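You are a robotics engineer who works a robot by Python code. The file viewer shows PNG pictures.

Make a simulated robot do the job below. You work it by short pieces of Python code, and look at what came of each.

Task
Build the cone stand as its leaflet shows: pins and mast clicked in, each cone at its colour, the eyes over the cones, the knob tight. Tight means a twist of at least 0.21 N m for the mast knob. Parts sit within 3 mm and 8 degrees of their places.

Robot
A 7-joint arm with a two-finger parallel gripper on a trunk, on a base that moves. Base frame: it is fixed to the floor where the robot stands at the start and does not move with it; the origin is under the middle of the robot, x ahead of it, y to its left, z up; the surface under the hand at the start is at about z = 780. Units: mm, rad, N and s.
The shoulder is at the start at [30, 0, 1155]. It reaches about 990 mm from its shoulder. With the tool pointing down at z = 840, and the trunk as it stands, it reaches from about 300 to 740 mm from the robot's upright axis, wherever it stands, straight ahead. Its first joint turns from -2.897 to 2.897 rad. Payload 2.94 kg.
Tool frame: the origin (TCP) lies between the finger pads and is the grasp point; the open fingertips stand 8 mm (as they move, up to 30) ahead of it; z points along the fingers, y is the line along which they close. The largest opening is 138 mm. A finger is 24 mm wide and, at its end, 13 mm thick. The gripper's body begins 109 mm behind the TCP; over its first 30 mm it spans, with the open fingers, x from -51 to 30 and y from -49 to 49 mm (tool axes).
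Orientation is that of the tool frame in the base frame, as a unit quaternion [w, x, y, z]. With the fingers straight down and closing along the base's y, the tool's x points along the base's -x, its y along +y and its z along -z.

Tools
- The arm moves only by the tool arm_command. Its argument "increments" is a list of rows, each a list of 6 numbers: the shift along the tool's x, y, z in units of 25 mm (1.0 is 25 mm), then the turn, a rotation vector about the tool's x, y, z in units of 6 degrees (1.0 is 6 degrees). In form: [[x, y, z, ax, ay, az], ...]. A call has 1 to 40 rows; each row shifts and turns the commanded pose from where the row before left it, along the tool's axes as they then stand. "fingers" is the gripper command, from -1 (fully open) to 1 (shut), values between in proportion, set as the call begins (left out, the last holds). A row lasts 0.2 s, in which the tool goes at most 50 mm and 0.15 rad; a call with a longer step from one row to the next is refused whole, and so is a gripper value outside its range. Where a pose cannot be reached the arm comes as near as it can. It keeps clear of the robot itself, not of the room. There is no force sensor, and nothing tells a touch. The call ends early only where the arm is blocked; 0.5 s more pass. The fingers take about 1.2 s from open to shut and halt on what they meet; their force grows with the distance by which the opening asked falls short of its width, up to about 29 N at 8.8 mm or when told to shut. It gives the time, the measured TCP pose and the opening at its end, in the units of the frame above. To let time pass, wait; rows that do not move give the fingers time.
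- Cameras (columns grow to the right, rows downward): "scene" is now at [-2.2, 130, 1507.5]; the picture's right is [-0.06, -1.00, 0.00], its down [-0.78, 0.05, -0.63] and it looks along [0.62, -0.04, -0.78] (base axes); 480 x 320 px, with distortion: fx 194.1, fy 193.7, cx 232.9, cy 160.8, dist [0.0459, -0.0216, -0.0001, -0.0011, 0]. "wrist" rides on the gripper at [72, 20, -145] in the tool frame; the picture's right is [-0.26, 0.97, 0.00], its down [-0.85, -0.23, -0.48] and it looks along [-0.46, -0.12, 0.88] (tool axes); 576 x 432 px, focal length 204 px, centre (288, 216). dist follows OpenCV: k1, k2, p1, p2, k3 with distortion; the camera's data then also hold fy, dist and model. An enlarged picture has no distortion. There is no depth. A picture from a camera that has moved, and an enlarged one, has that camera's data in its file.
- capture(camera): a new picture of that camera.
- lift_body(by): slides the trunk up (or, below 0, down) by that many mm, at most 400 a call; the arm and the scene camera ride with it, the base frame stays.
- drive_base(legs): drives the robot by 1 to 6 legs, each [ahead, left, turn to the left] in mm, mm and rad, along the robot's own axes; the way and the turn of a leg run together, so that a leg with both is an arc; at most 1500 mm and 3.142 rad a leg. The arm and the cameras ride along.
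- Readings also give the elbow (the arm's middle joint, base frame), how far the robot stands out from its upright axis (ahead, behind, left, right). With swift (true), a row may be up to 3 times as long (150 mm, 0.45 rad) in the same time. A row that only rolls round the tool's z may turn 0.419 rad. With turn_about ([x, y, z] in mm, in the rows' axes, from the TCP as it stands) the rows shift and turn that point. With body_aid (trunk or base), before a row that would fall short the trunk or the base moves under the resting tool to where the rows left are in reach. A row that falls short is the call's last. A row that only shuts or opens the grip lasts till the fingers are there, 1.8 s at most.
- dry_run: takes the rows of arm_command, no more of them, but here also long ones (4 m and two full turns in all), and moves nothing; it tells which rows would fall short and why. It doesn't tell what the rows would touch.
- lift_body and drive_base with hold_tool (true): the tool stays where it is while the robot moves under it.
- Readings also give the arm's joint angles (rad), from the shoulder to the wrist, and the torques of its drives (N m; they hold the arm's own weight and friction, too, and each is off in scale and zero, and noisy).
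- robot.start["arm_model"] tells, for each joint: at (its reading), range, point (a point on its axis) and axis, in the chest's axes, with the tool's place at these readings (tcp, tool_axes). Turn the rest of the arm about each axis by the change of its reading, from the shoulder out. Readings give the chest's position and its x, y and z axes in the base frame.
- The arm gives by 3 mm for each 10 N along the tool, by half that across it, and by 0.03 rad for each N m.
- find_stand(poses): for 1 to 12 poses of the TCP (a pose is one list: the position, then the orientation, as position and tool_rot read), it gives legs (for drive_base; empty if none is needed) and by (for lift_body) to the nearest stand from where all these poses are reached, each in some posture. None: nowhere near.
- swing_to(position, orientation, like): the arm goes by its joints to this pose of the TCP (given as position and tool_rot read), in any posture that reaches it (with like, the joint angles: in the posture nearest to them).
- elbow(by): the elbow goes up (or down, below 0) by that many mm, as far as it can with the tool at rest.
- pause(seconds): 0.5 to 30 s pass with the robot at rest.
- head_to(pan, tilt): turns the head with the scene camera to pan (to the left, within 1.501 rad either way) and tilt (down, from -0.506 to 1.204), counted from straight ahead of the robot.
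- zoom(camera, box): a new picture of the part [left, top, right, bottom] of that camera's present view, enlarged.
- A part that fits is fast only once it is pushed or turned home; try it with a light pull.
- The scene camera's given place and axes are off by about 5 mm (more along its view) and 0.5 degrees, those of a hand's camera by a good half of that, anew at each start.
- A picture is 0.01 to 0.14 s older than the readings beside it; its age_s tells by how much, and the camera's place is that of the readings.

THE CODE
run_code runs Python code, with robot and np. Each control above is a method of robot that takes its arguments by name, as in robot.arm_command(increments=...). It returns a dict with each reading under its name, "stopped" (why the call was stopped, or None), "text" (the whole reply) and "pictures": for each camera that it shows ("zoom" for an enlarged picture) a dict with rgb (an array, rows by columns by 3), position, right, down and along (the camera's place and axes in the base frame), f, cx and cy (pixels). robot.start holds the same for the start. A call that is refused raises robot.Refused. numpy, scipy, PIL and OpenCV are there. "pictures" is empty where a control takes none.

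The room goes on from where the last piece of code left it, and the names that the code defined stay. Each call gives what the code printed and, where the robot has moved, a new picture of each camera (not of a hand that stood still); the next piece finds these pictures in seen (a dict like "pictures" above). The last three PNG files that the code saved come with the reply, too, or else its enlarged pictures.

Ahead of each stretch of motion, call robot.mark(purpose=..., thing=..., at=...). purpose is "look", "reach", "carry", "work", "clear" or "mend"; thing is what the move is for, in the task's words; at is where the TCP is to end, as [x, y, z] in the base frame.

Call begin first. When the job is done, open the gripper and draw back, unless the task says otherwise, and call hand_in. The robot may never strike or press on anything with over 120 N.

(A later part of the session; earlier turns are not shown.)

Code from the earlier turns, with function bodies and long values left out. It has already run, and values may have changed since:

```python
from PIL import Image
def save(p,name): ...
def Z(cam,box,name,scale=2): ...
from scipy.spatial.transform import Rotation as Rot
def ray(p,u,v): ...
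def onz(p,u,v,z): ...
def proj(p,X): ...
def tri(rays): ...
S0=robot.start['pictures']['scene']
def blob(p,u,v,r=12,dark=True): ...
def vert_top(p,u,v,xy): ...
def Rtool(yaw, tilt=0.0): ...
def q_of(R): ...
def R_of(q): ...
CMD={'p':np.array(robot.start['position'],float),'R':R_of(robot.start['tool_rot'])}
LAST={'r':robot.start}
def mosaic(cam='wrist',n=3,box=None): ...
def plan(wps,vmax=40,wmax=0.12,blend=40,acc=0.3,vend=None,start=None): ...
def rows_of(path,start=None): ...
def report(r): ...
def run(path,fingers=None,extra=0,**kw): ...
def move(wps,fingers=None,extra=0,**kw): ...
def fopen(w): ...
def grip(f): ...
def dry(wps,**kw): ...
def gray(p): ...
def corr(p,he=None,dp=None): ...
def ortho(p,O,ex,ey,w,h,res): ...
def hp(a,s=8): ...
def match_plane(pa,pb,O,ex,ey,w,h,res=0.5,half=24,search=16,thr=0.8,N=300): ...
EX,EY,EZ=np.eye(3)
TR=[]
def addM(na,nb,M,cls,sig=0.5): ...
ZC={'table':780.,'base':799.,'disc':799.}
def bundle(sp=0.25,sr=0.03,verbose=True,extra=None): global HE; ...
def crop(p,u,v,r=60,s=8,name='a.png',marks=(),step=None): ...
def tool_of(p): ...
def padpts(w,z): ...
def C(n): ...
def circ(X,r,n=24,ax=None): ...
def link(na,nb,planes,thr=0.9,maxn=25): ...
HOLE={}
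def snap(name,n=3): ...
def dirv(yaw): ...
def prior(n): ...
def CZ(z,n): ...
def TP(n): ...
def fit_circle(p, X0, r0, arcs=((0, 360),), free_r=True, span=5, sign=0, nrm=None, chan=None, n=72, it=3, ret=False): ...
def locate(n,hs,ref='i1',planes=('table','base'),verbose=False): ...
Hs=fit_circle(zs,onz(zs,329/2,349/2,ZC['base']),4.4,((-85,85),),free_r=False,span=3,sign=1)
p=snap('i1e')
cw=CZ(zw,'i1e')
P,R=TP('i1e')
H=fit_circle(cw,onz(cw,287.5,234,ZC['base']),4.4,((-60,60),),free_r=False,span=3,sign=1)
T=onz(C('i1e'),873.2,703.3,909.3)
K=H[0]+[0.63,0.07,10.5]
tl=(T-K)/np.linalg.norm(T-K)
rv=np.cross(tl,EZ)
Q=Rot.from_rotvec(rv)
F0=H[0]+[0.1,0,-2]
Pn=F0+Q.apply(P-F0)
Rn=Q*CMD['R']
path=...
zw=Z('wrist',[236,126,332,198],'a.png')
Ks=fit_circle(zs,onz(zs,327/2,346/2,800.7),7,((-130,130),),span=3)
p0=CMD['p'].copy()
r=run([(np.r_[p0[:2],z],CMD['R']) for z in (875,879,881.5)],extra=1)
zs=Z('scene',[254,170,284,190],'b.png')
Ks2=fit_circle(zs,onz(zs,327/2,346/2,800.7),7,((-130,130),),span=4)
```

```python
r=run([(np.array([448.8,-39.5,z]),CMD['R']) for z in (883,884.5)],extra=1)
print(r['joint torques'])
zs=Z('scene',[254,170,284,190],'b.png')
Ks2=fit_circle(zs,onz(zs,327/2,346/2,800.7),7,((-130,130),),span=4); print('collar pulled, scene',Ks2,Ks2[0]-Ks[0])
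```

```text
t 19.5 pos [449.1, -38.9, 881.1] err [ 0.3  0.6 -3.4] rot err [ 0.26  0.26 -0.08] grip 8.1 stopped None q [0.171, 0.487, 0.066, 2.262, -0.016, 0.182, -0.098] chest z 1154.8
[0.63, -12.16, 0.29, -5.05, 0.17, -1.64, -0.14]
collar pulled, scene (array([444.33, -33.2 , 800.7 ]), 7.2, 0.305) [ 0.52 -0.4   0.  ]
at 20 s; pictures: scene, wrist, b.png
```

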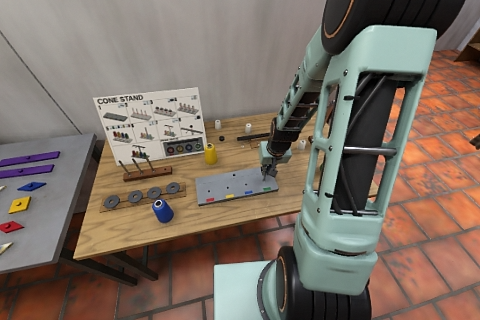

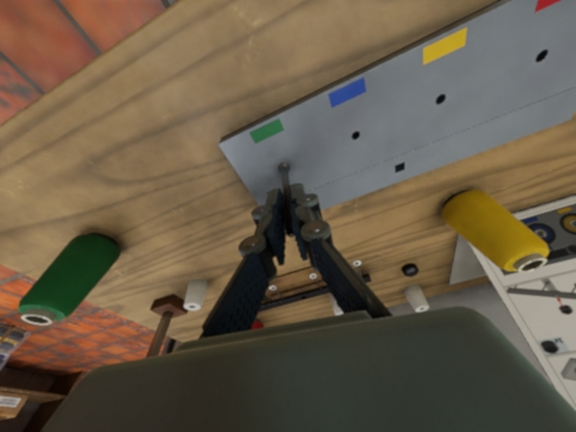

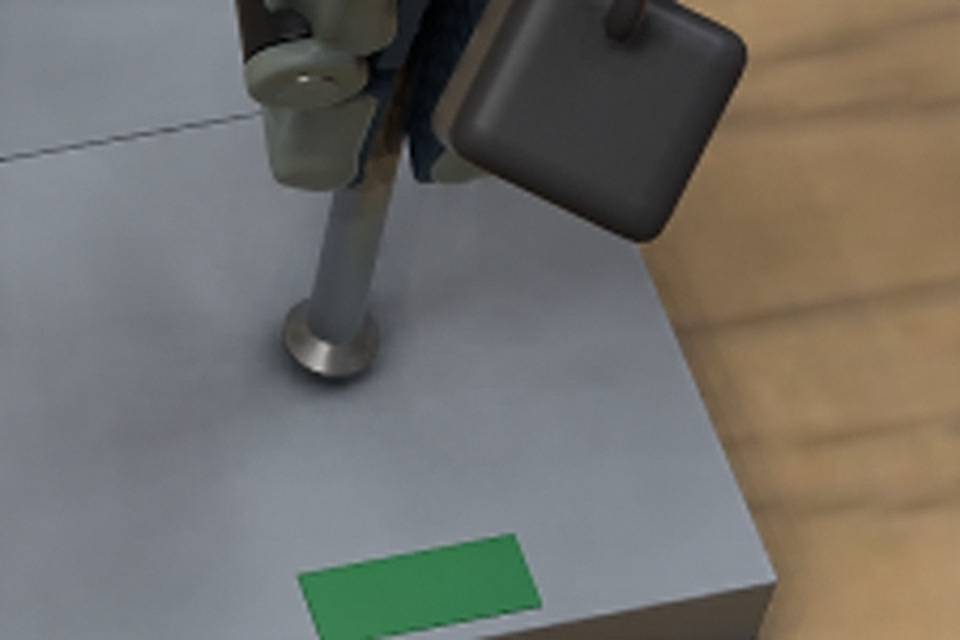

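```python
r=run([(np.array([448.8,-39.5,z]),CMD['R']) for z in (882,880.0)],extra=1)
print(r['joint torques'])
zs=Z('scene',[254,170,284,190],'b.png')
Ks2=fit_circle(zs,onz(zs,327/2,344/2,800.7),7,((-130,130),),span=5); print('collar, scene',Ks2,Ks2[0]-Ks[0])
zw=Z('wrist',[236,126,332,198],'a.png')
```

```text
t 20.4 pos [449.3, -38.9, 881.3] err [0.5 0.6 1.3] rot err [ 0.13 -0.08  0.02] grip 8.1 stopped None q [0.173, 0.487, 0.068, 2.265, -0.016, 0.171, -0.098] chest z 1153.7
[0.69, -8.47, 0.16, -2.05, 0.13, -0.53, -0.16]
collar, scene (array([446.34, -33.71, 800.7 ]), 6.92, 0.071) [ 2.53 -0.92  0.  ]
at 20 s; pictures: scene, wrist, b.png, a.png
```

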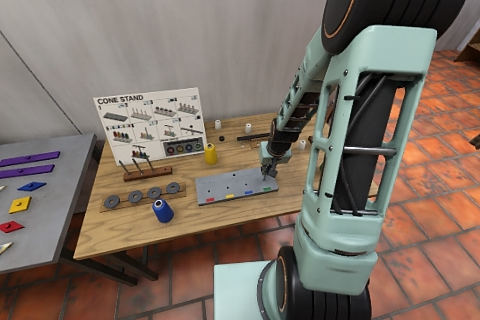

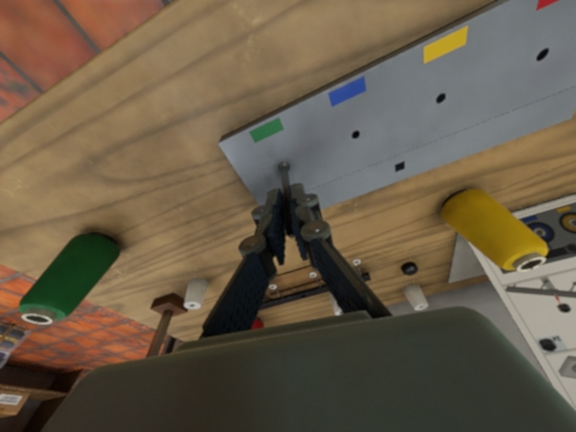

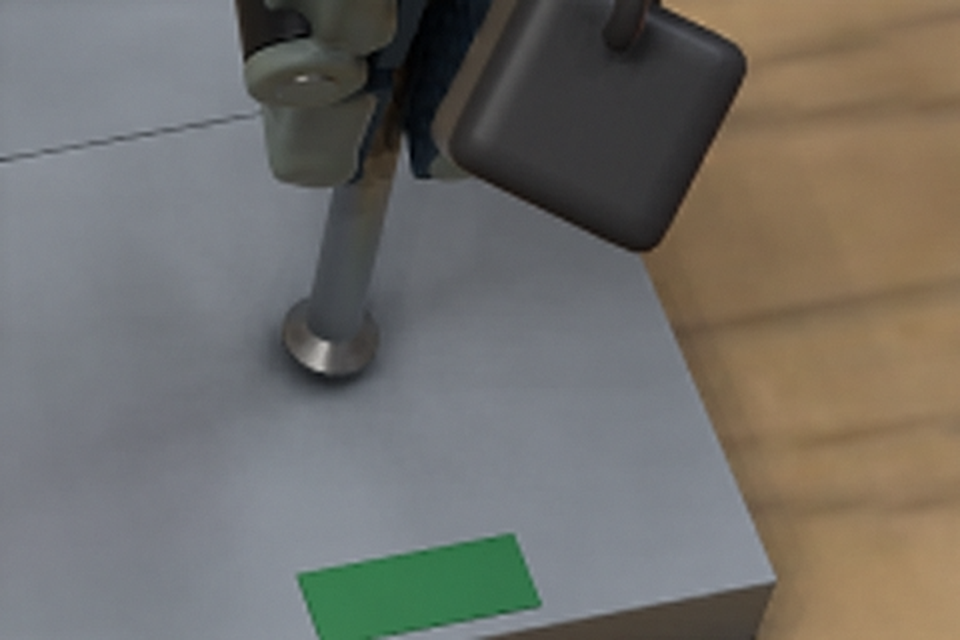

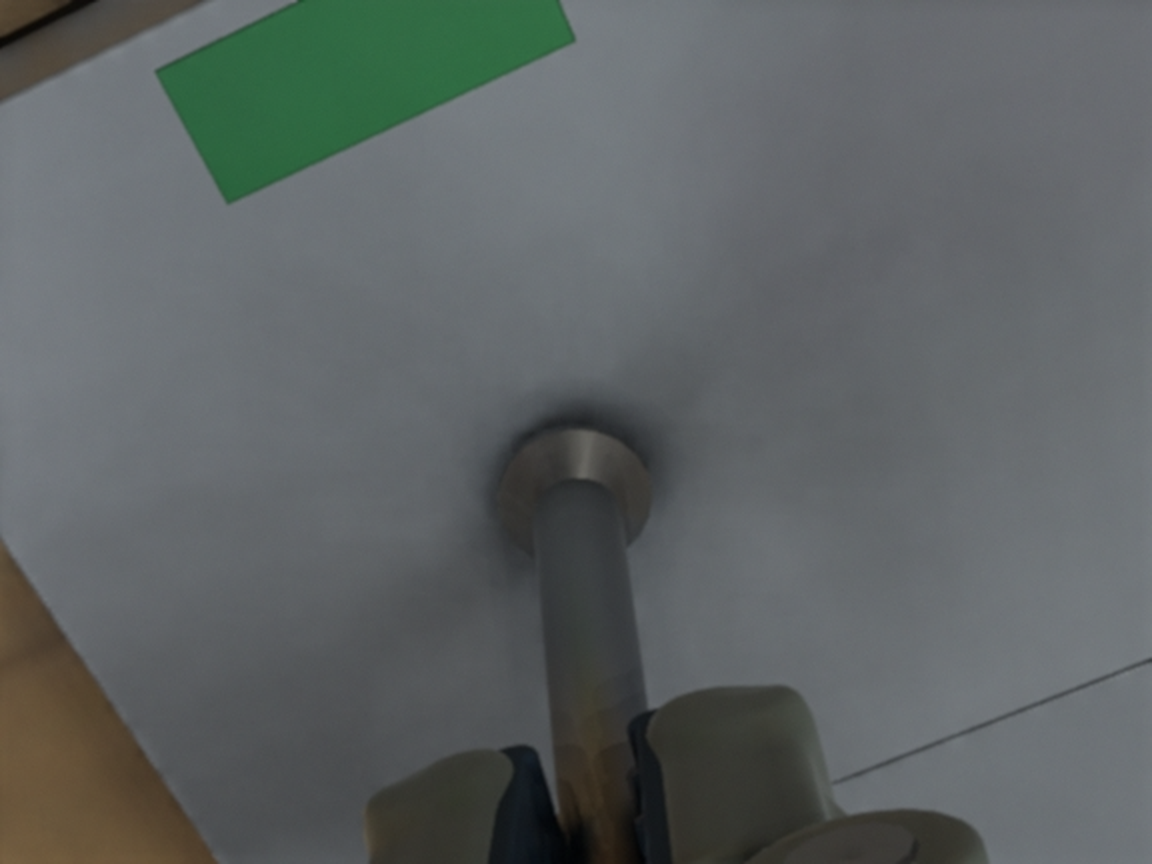

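```python
AM=robot.start['arm_model']
def fk(q,chest=np.array([-0.8,0.9,1154.5])):
    pts=np.array(AM['point'],float); ax=np.array(AM['axis'],float); tcp=np.array(AM['tcp'],float); T=np.array(AM['tool_axes'],float)
    for i in range(7):
        Q=Rot.from_rotvec(ax[i]/np.linalg.norm(ax[i])*(q[i]-AM['at'][i])); o=pts[i].copy()
        pts[i+1:]=Q.apply(pts[i+1:]-o)+o if i<6 else pts[i+1:]
        if i<6: ax[i+1:]=Q.apply(ax[i+1:])
        tcp=Q.apply(tcp-o)+o; T=Q.apply(T)
    return pts+chest,ax,tcp+chest,T
def wrench(r,tau0):
    pts,ax,tcp,T=fk(r['joint angles']); J=np.cross(ax,(tcp-pts)/1000); d=np.array(r['joint torques'])-tau0
    return np.linalg.lstsq(J,d,rcond=None)[0]   # force that the hand exerts
TAU0=np.array([0.8,-8.6,0.2,-2.8,0.18,-0.5,-0.17])
def stepz(zs_,xy=None,tau0=None,look=False):
    xy=CMD['p'][:2].copy() if xy is None else np.array(xy)
    for z in zs_:
        r=robot.arm_command(increments=rows_of([(np.r_[xy,z],CMD['R'])])); CMD['p']=np.r_[xy,z]; LAST['r']=r
        a=np.degrees((R_of(r['tool_rot'])*CMD['R'].inv()).as_rotvec())
        s=''
        if look:
            q=robot.zoom(camera='scene',box=look)['pictures']['zoom']; LOOK.append(q)
        print(z,'pos',r['position'],'err',np.array(r['position'])-CMD['p'],'rot',a,'F',wrench(r,TAU0 if tau0 is None else tau0),r['joint torques'],r['stopped'])
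LOOK=[]
robot.mark(purpose='mend',thing='lift pin 1 clear',at=[448.8,-39.5,894])
stepz([885,888,891,895],look=[254,170,284,190])
Image.fromarray(np.hstack([q['rgb'][60:230,110:230] for q in LOOK])).resize((120*4*3,170*3),Image.LANCZOS).save('a.png')
```

```text
885 pos [447.6, -38.8, 882.5] err [-1.2  0.7 -2.5] rot [ 0.26  0.04 -0.08] F [0.08 0.04 3.41] [0.26, -10.06, -0.15, -3.62, 0.1, -0.69, -0.07] None
888 pos [449.4, -39.3, 887.7] err [ 0.6  0.2 -0.3] rot [ 0.26  0.15 -0.08] F [ 0.6  -0.69  1.28] [0.76, -9.36, -0.32, -3.41, -0.06, -0.89, -0.12] None
891 pos [449.1, -39.4, 891.3] err [0.3 0.1 0.3] rot [ 0.03 -0.19 -0.1 ] F [ 0.07  0.12 -0.33] [0.64, -8.49, 0.17, -2.71, 0.12, -0.58, -0.16] None
895 pos [449.8, -40.1, 894.7] err [ 1.  -0.6 -0.3] rot [ 0.01 -0.19  0.01] F [ 0.54 -0.09 -1.35] [0.9, -8.18, 0.24, -2.77, 0.17, -0.61, -0.17] None
at 22 s; pictures: scene, wrist, a.png
```

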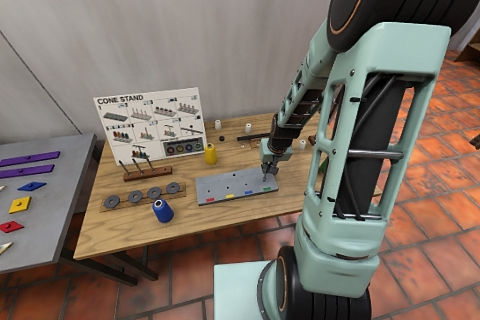

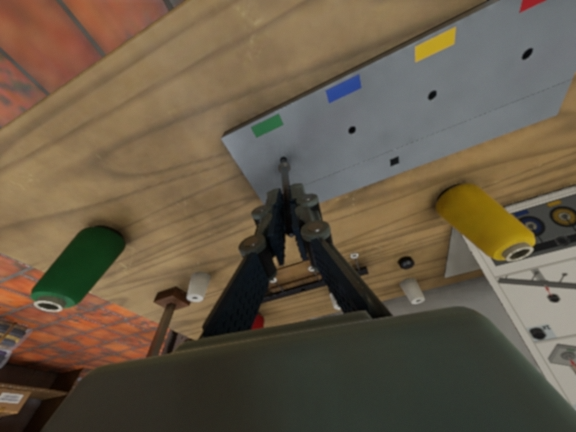

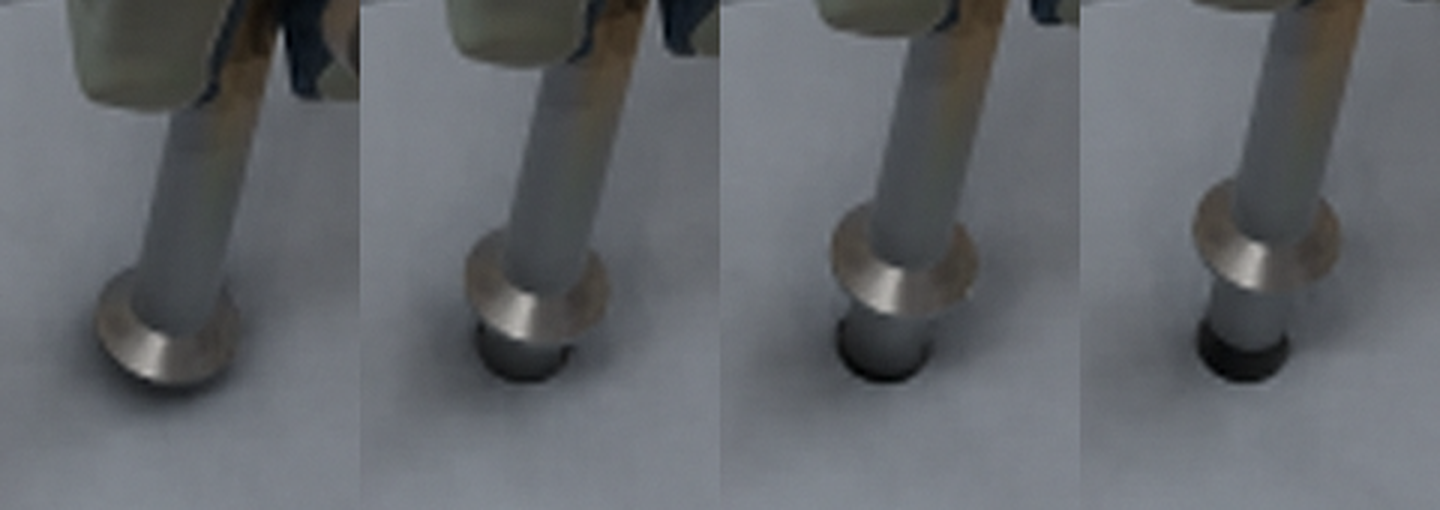

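```python
p=snap('i1f'); locate('i1f','RYBM')
zw=Z('wrist',[236,126,332,198],'a.png'); zt=robot.zoom(camera='wrist',box=[240,190,336,262])['pictures']['zoom']
zs=Z('scene',[254,170,284,190],'b.png')
cw=CZ(zw,'i1f'); P,R=TP('i1f'); print(P,np.degrees((R*CMD['R'].inv()).as_rotvec()))
H=fit_circle(cw,HOLE['G']*[1,1,0]+[0,0,ZC['base']],4.4,((-85,85),),free_r=False,span=5,sign=1); print('hole',H)
Hs=fit_circle(zs,onz(zs,329/2,349/2,ZC['base']),4.4,((-85,85),),free_r=False,span=3,sign=1); print('hole scene',Hs)
for z in (814,815,816,817,818,819):
    K=fit_circle(cw,onz(cw,288,247,z),7,((35,130),(-130,-35))); Ks=fit_circle(zs,onz(zs,344/2,277/2,z),7,((35,130),(-130,-35)),span=4)
    print(z,K[1:],K[0]-H[0],'scene',Ks[1:],Ks[0]-Hs[0])
for z in (800,801,802,803):
    F=fit_circle(cw,onz(cw,286,215,z),4,((-70,70),),free_r=False,span=4,sign=-1); Fs=fit_circle(zs,onz(zs,333/2,327/2,z),4,((-70,70),),free_r=False,span=3,sign=-1)
    print(z,F[0]-H[0],F[2],Fs[0]-Hs[0],Fs[2])
crop(zt,300,250,90,6,'c.png')
```

```text
i1 i1f [('table', 12, array([-0.6 , -0.98,  0.  ])), ('base', 12, array([-0.51, -0.37,  0.  ]))]
[449.63 -39.96 894.6 ] [ 0.19 -0.06 -0.08]
hole (array([448.82, -38.44, 799.74]), 4.4, 0.043)
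hole scene (array([444.1 , -32.93, 799.74]), 4.4, 0.015)
814 (7.07, 0.044) [ 2.75 -0.63 14.26] scene (6.97, 0.065) [ 3.12 -1.   14.26]
815 (7.03, 0.04) [ 2.26 -0.54 15.26] scene (6.96, 0.057) [ 2.49 -0.77 15.26]
816 (6.99, 0.045) [ 1.75 -0.45 16.26] scene (6.95, 0.05) [ 1.83 -0.53 16.26]
817 (6.95, 0.035) [ 1.24 -0.37 17.26] scene (6.94, 0.065) [ 1.18 -0.29 17.26]
818 (6.92, 0.035) [ 0.73 -0.28 18.26] scene (6.92, 0.067) [ 0.54 -0.06 18.26]
819 (6.89, 0.041) [ 0.2  -0.19 19.26] scene (6.92, 0.073) [-0.09  0.16 19.26]
800 [ 2.41 -0.5   0.26] 0.003 [ 3.16 -1.12  0.26] 0.08
801 [ 1.95 -0.43  1.26] 0.004 [ 2.53 -0.88  1.26] 0.08
802 [ 1.5  -0.34  2.26] 0.008 [ 1.9  -0.66  2.26] 0.078
803 [ 1.04 -0.27  3.26] 0.023 [ 1.27 -0.43  3.26] 0.068
c.png origin 210 182 scale 6
at 22 s; pictures: a.png, b.png, c.png
```

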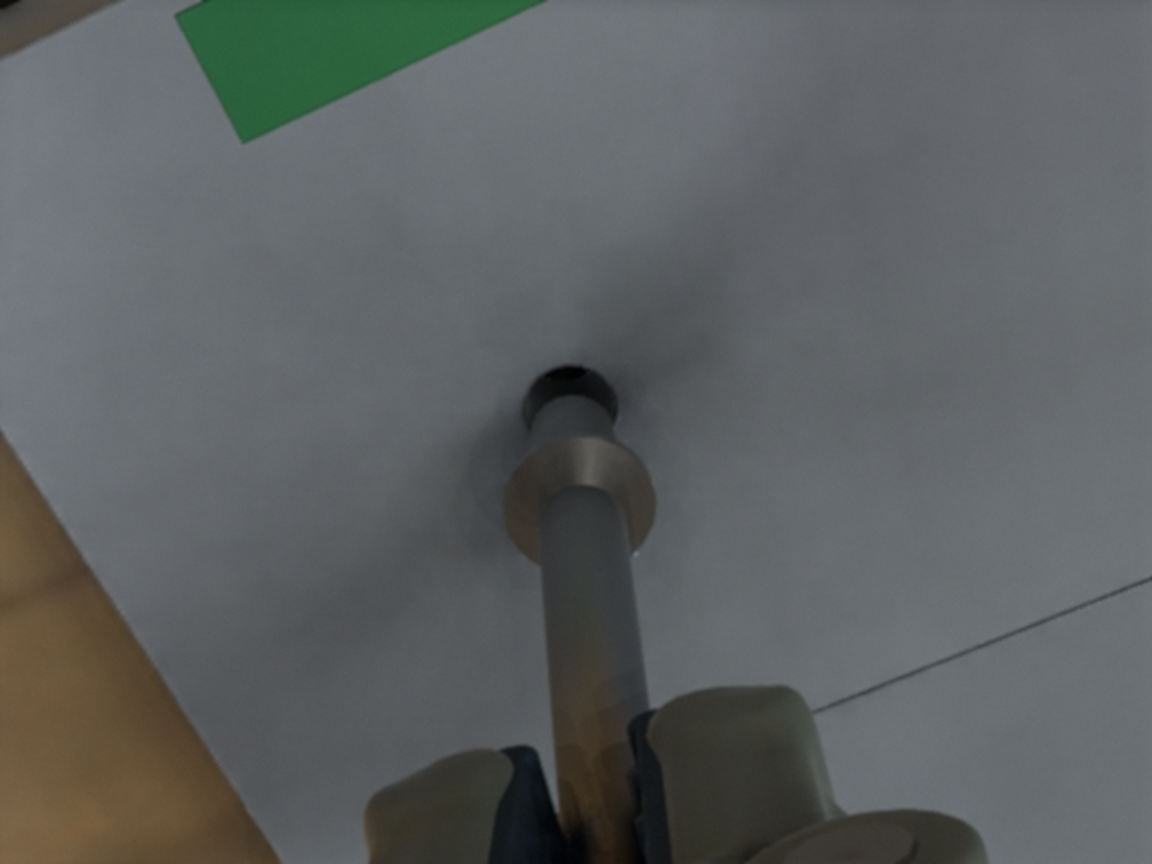

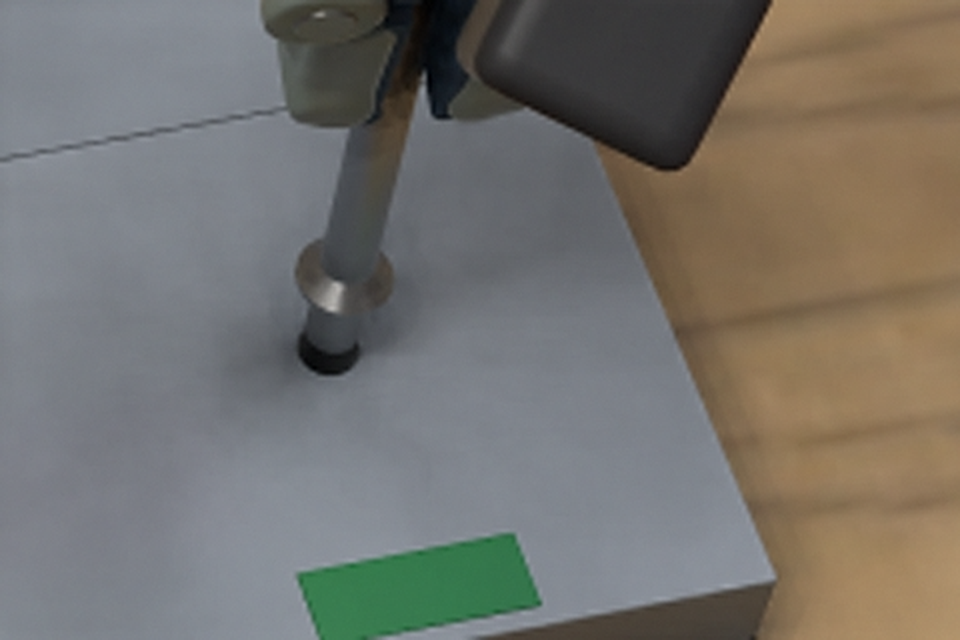

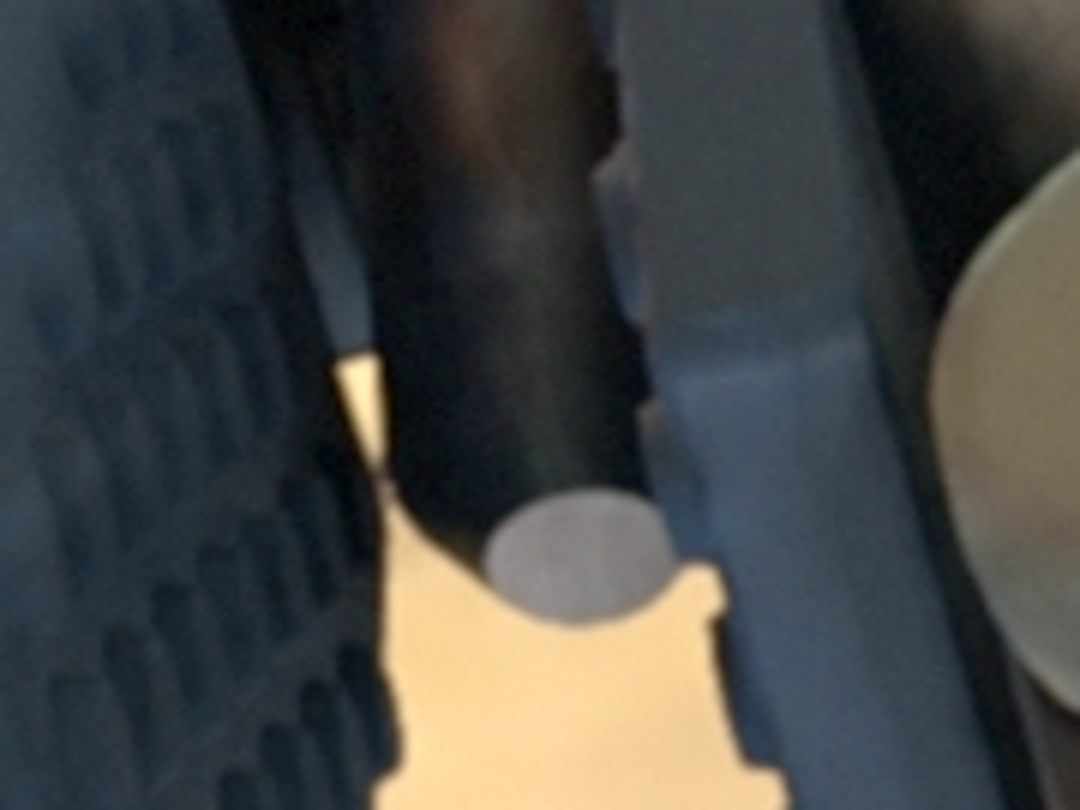

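```python
T=onz(CZ(zt,'i1f'),307.5,274.8,915.3); K=H[0]+[1.35,-0.38,16.9]; tl=(T-K)/np.linalg.norm(T-K); print('top',T,'tilt deg',np.degrees(tl[:2]))
robot.mark(purpose='work',thing='press pin 1 home',at=[448,-39,877])
LOOK=[]
xy=CMD['p'][:2]+[-1.1,0.3]
r=run([(np.r_[xy,894.8],CMD['R']),(np.r_[xy,893],CMD['R']),(np.r_[xy,889],CMD['R'])]); print(wrench(r,TAU0))
if r['position'][2]<891:
    stepz([885,882,879],look=[254,170,284,190])
    Image.fromarray(np.hstack([q['rgb'][60:230,110:230] for q in LOOK])).resize((120*len(LOOK)*3,170*3),Image.LANCZOS).save('a.png')
```

```text
top [453.17 -39.77 915.3 ] tilt deg [ 1.74 -0.55]
t 23.5 pos [448.5, -39.8, 888.5] err [ 0.8 -0.6 -0.5] rot err [ 0.14 -0.31 -0.09] grip 8.1 stopped None q [0.175, 0.459, 0.07, 2.276, -0.016, 0.187, -0.098] chest z 1155.2
[-1.36  0.53 -0.25]
885 pos [448.7, -38.9, 886.1] err [1.  0.3 1.1] rot [ 0.13 -0.19  0.02] F [ 0.26  0.04 -3.54] [0.67, -7.16, 0.1, -2.22, 0.16, -0.2, -0.17] None
882 pos [448.0, -38.7, 883.7] err [0.3 0.5 1.7] rot [ 0.13 -0.19  0.02] F [-0.23  0.1  -3.78] [0.47, -6.94, -0.06, -1.88, 0.08, -0.08, -0.15] None
879 pos [449.1, -39.6, 883.9] err [ 1.4 -0.4  4.9] rot [ 0.13 -0.19  0.02] F [ 0.57 -0.01 -7.9 ] [0.47, -5.46, -0.15, -1.35, 0.08, -0.21, -0.13] None
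at 25 s; pictures: scene, wrist, a.png
```

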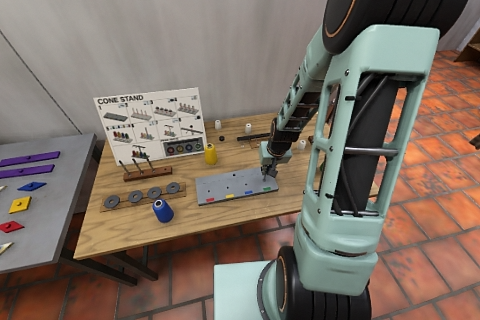

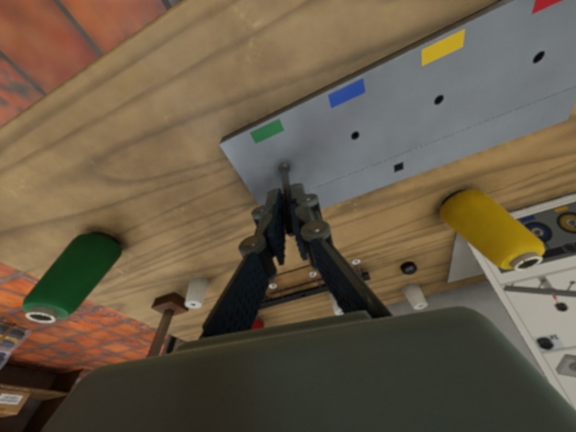

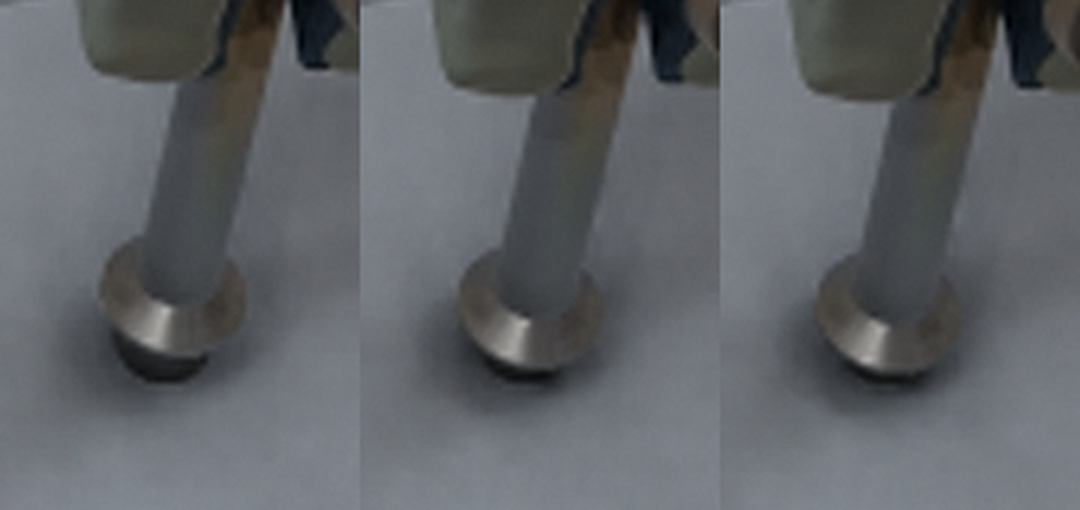

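```python
LOOK=[]
stepz([876.5,874,871.5,869],look=[254,170,284,190])
Image.fromarray(np.hstack([q['rgb'][60:230,110:230] for q in LOOK])).resize((120*len(LOOK)*3,170*3),Image.LANCZOS).save('a.png')
zw=Z('wrist',[236,126,332,198],'b.png')
```

```text
876.5 pos [448.6, -40.1, 882.5] err [ 0.9 -0.9  6. ] rot [ 0.14 -0.42 -0.09] F [-0.69  0.12 -8.78] [0.79, -4.7, 0.1, -0.53, 0.12, 0.4, -0.19] None
874 pos [449.2, -39.4, 878.4] err [ 1.5 -0.2  4.4] rot [ 0.14 -0.42 -0.09] F [-1.58  0.09 -6.31] [0.53, -5.54, -0.18, -0.45, 0.07, 0.22, -0.13] None
871.5 pos [449.3, -39.4, 878.4] err [ 1.6 -0.2  6.9] rot [ 0.14 -0.31 -0.09] F [  0.83  -0.18 -11.7 ] [0.41, -3.92, -0.37, -0.78, 0.04, 0.11, -0.14] None
869 pos [448.1, -39.4, 877.8] err [ 0.4 -0.2  8.8] rot [ 0.14 -0.53 -0.09] F [  0.73  -0.18 -14.21] [0.74, -2.85, -0.15, -0.08, 0.07, 0.1, -0.15] None
at 27 s; pictures: scene, wrist, a.png, b.png
```

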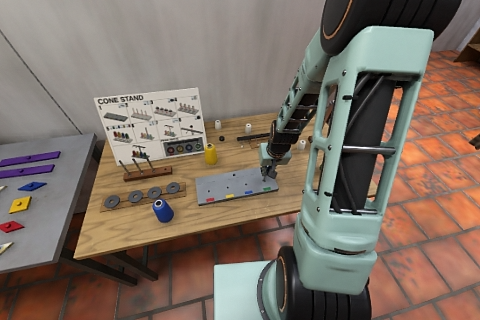

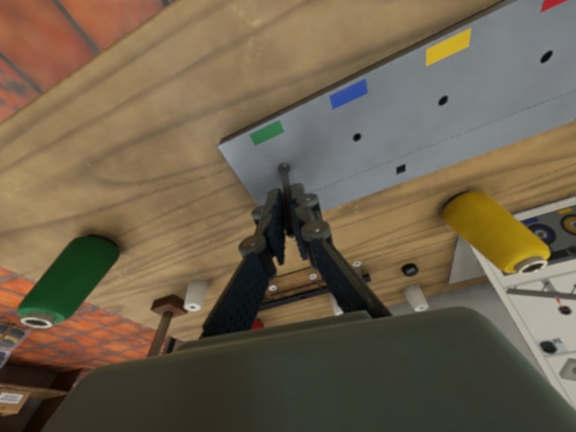

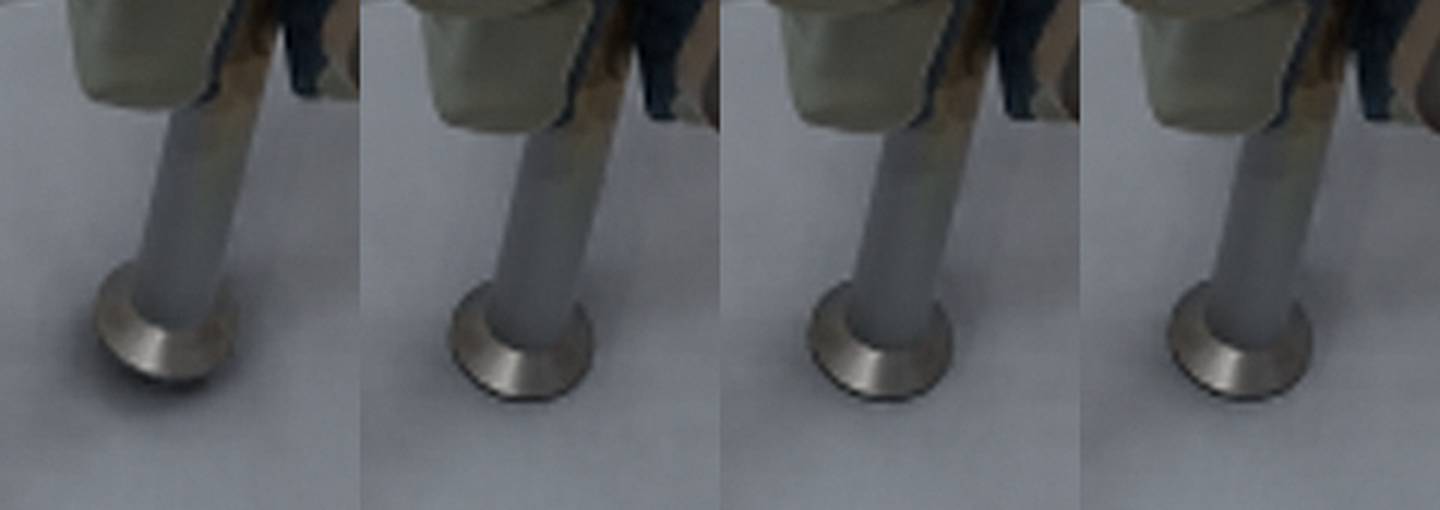

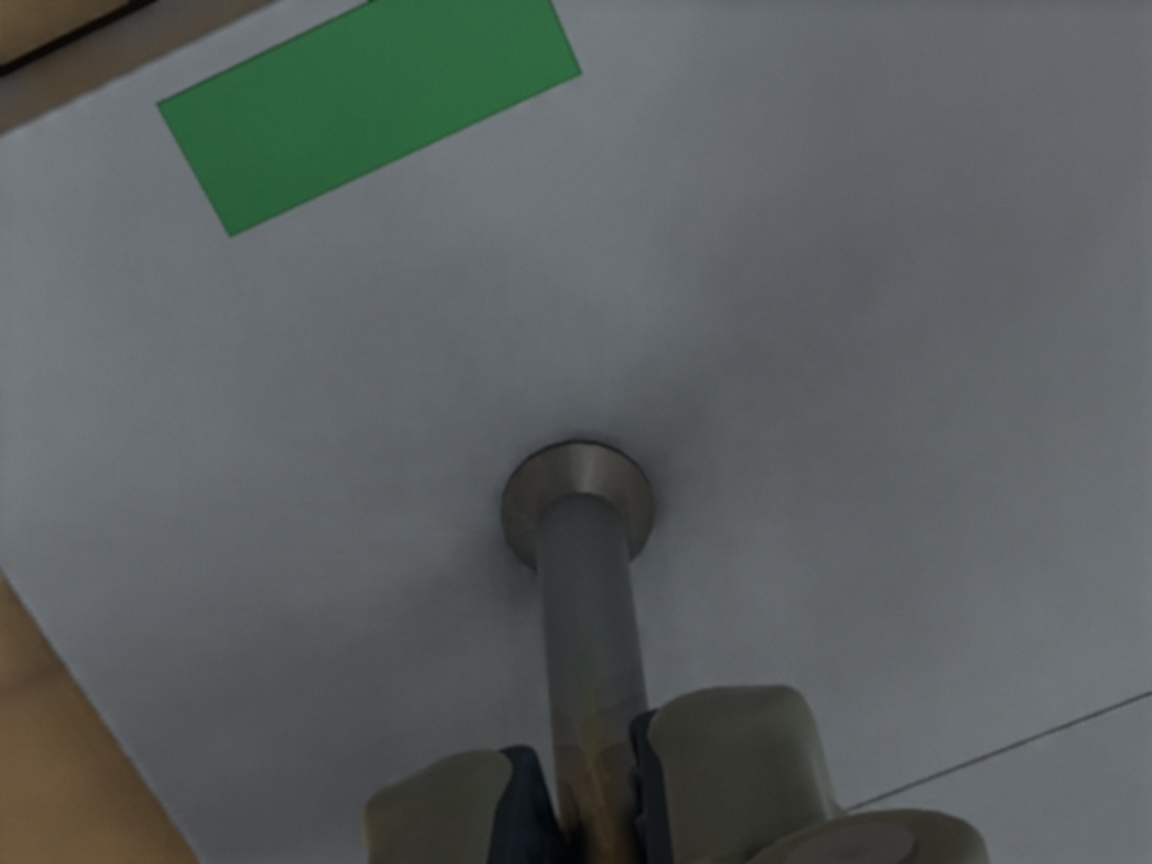

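```python
robot.mark(purpose='work',thing='light pull on pin 1',at=[448,-39,879])
p0=CMD['p'].copy()
r=run([(np.r_[p0[:2],z],CMD['R']) for z in (874,879,881)],extra=1); print(wrench(r,TAU0))
zs=Z('scene',[254,170,284,190],'b.png')
Ks2=fit_circle(zs,onz(zs,328/2,346/2,800.7),7,((-130,130),),span=4); print('collar pulled, scene',Ks2,Ks2[0]-Ks[0] if False else Ks2[0]-Hs[0])
PINS=[]
for n,u in [('g1',(857,497)),('g1',(980,527)),('g1',(1093,555)),('g1',(1198,578))]:
    K=fit_circle(C(n),onz(C(n),*u,804.7),7,((-130,130),),span=3); PINS.append(K[0]); print(K)
```

```text
t 27.9 pos [448.0, -39.4, 877.8] err [ 0.3 -0.2 -3.2] rot err [ 0.15  0.04 -0.21] grip 8.1 stopped None q [0.171, 0.492, 0.066, 2.272, -0.017, 0.162, -0.098] chest z 1154.8
[-0.34  0.35  4.57]
collar pulled, scene (array([443.83, -32.92, 800.7 ]), 7.08, 0.072) [-0.28  0.01  0.96]
(array([538.57, 392.52, 804.7 ]), 7.0, 0.101)
(array([531.78, 441.86, 804.7 ]), 6.85, 0.096)
(array([524.67, 491.09, 804.7 ]), 6.88, 0.094)
(array([517.47, 540.24, 804.7 ]), 6.87, 0.086)
at 28 s; pictures: scene, wrist, b.png
```

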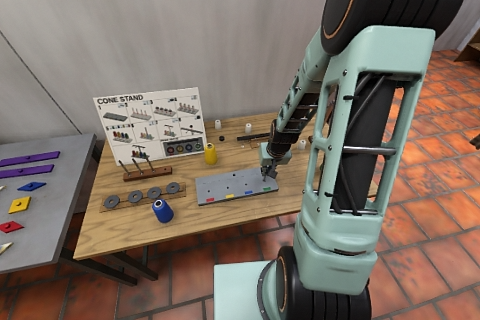

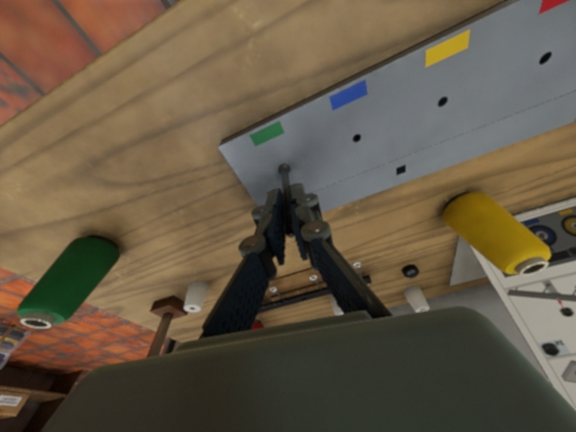

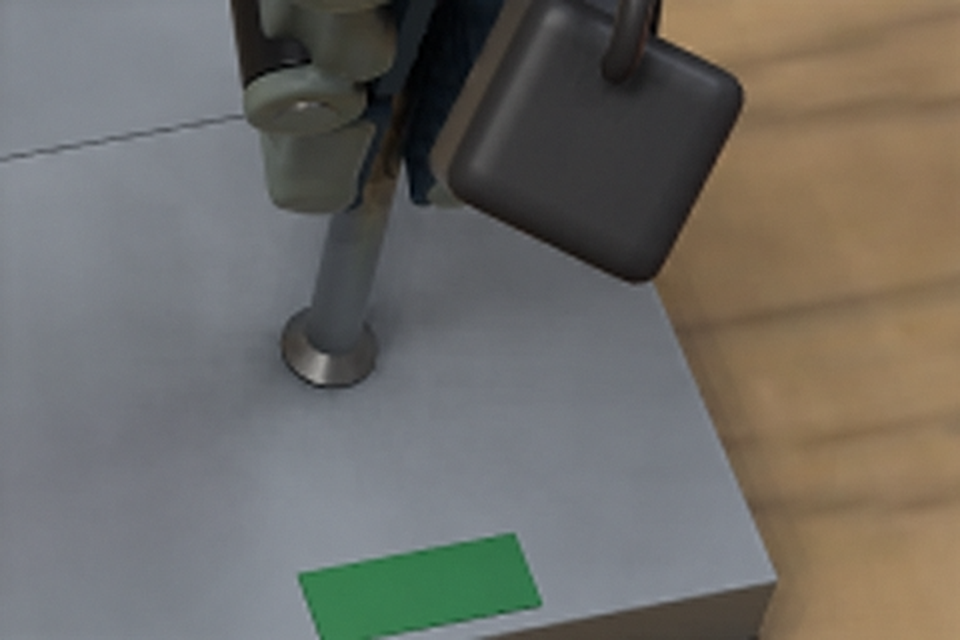

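```python
def pin_grasp(i,yaw): return np.r_[(PINS[i]-1.76*dirv(yaw)-0.4*dirv(yaw+90))[:2],888.], Rtool(yaw,10)
robot.mark(purpose='clear',thing='pin 1',at=[448,-39,945])
grip(fopen(30))
g,Rp=pin_grasp(1,40)
robot.mark(purpose='reach',thing='pin 2',at=list(g))
p0=CMD['p'].copy()
r=move([(np.r_[p0[:2],965],CMD['R']),(np.r_[g[:2],965],Rp),(g,Rp)],blend=[30,30])
p=snap('g2'); prior('g2'); link('g1','g2',['table','leaf'],maxn=12); link('h1','g2',['table','leaf'],maxn=8); bundle(0.45,0.05,verbose=False)
c=C('g2'); P,R=TP('g2'); K=fit_circle(c,PINS[1],7,((-130,130),),span=4); print(P,K,R.inv().apply(K[0]-P))
crop(c,865,600,160,4,'a.png',[proj(c,circ(K[0],7)),proj(c,K[0]+[0,0,98.6])])
```

```text
t 28.7 pos [448.6, -38.6, 880.8] err [ 0.9  0.6 -0.2] rot err [ 0.15 -0.08 -0.21] grip 29.5 stopped None q [0.171, 0.485, 0.066, 2.269, -0.016, 0.171, -0.098] chest z 1154.1
t 33.2 pos [532.1, 440.7, 888.9] err [1.41 0.28 0.9 ] rot err [ 0.3  -0.01 -0.31] grip 29.5 stopped None q [-0.595, 0.974, 0.222, 1.23, -0.258, 0.785, 0.18] chest z 1154.1
g1 g2 [('table', 12, array([ 0.43, -2.94,  0.  ])), ('leaf', 12, array([-0.15,  0.51, -0.12]))]
h1 g2 [('table', 8, array([-0.62,  0.19,  0.  ])), ('leaf', 8, array([-0.05,  0.49,  0.05]))]
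[531.32 440.59 888.33] (array([531.69, 442.35, 804.7 ]), 6.85, 0.091) [13.36  0.82 82.58]
a.png origin 705 480 scale 4
at 33 s; pictures: scene, wrist, a.png
```

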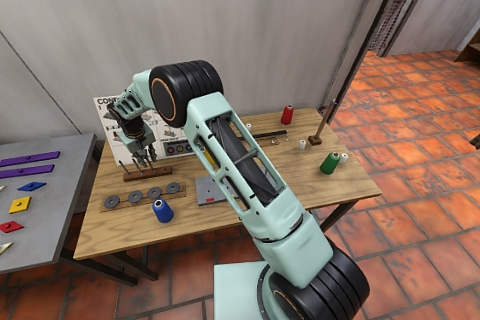

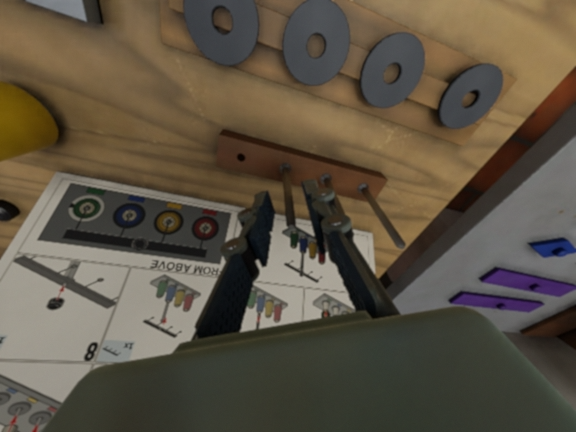

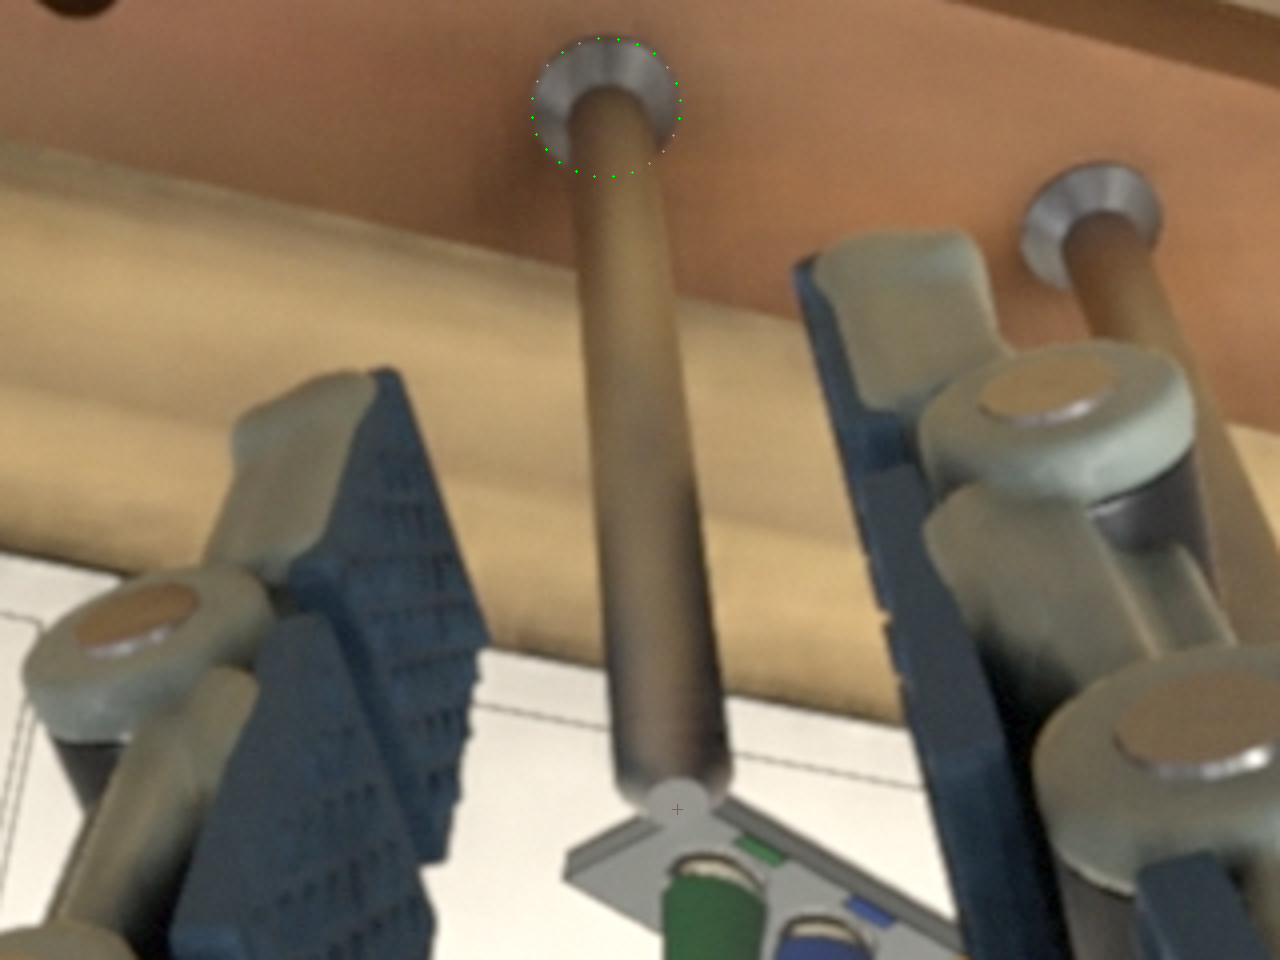

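```python
for t in TR:
    if t['name'] and t['name'][0]=='h': HOLE[t['name'][1]]=t['X'].copy()
print(HOLE)
KT=R.inv().apply(K[0]-P)
def carry_pin(k,yaw,name):
    Rh=Rtool(yaw,10); tg=np.r_[HOLE[k][:2],819.8]-Rh.apply(KT*[1,0,1]+[0,0.5,0])
    grip(1)
    robot.mark(purpose='carry',thing=name,at=list(tg))
    p0=CMD['p'].copy()
    return move([(np.r_[p0[:2],942],CMD['R']),(np.r_[tg[:2],942],Rh),(tg,Rh)],blend=[25,22],extra=1)
def look_pin(n,k,hs):
    global zw,cw
    p=snap(n); locate(n,hs)
    zw=Z('wrist',[236,126,332,198],'a.png'); cw=CZ(zw,n); P,R=TP(n); Kp=P+R.apply(KT)
    H=fit_circle(cw,np.r_[HOLE[k][:2],ZC['base']],4.4,((-85,85),),free_r=False,span=5,sign=1)
    K=fit_circle(cw,Kp,7,((35,130),(-130,-35)),span=6)
    F=fit_circle(cw,K[0]-[0,0,15.0],4,((-70,70),),free_r=False,span=4,sign=-1)
    print('P',P,'P-cmd',P-CMD['p'],'hole',H,'collar',K,'pred',Kp,'\noffset collar',K[0]-H[0],'foot',F[0]-H[0])
    crop(cw,290,225,90,6,'a.png',[proj(cw,circ(H[0],4.4,60)),proj(cw,circ(K[0],7,60)),proj(cw,circ(F[0],4,60))])
    return K[0]-H[0]
r=carry_pin('B',8,'pin 2 to the blue hole'); TAU0=np.array(r['joint torques'])
off=look_pin('i2','B','RYM')
u=proj(S0,HOLE['B']+[-5,6,0]); zs=Z('scene',[u[0]-15,u[1]-11,u[0]+15,u[1]+9],'b.png')
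```

```text
{'R': array([414.34, 199.11, 799.87]), 'Y': array([425.77, 119.93, 799.85]), 'B': array([437.21,  40.7 , 799.83]), 'G': array([448.86, -38.4 , 800.21]), 'M': array([488.87,  88.6 , 799.82])}
t 33.9 pos [532.2, 440.7, 888.7] err [1.51 0.28 0.7 ] rot err [ 0.3  -0.01 -0.31] grip 7.8 stopped None q [-0.595, 0.974, 0.222, 1.23, -0.258, 0.785, 0.18] chest z 1154.1
t 37.8 pos [434.7, 40.0, 903.8] err [-1.41 -0.04  0.36] rot err [-0.03  0.11  0.17] grip 7.8 stopped None q [-0.009, 0.412, 0.091, 2.276, -0.089, 0.283, 0.031] chest z 1154.1
i1 i2 [('table', 12, array([-0.32,  0.43,  0.  ])), ('base', 11, array([ 0.04, -0.26,  0.  ]))]
P [434.88  39.94 903.96] P-cmd [-1.22 -0.1   0.52] hole (array([437.24,  40.57, 800.1 ]), 4.4, 0.003) collar (array([435.52,  41.16, 820.32]), 6.93, 0.065) pred [435.86  41.1  820.32] 
offset collar [-1.72  0.59 20.22] foot [-1.16  0.62  5.22]
a.png origin 200 157 scale 6
at 38 s; pictures: scene, wrist, a.png, b.png
```

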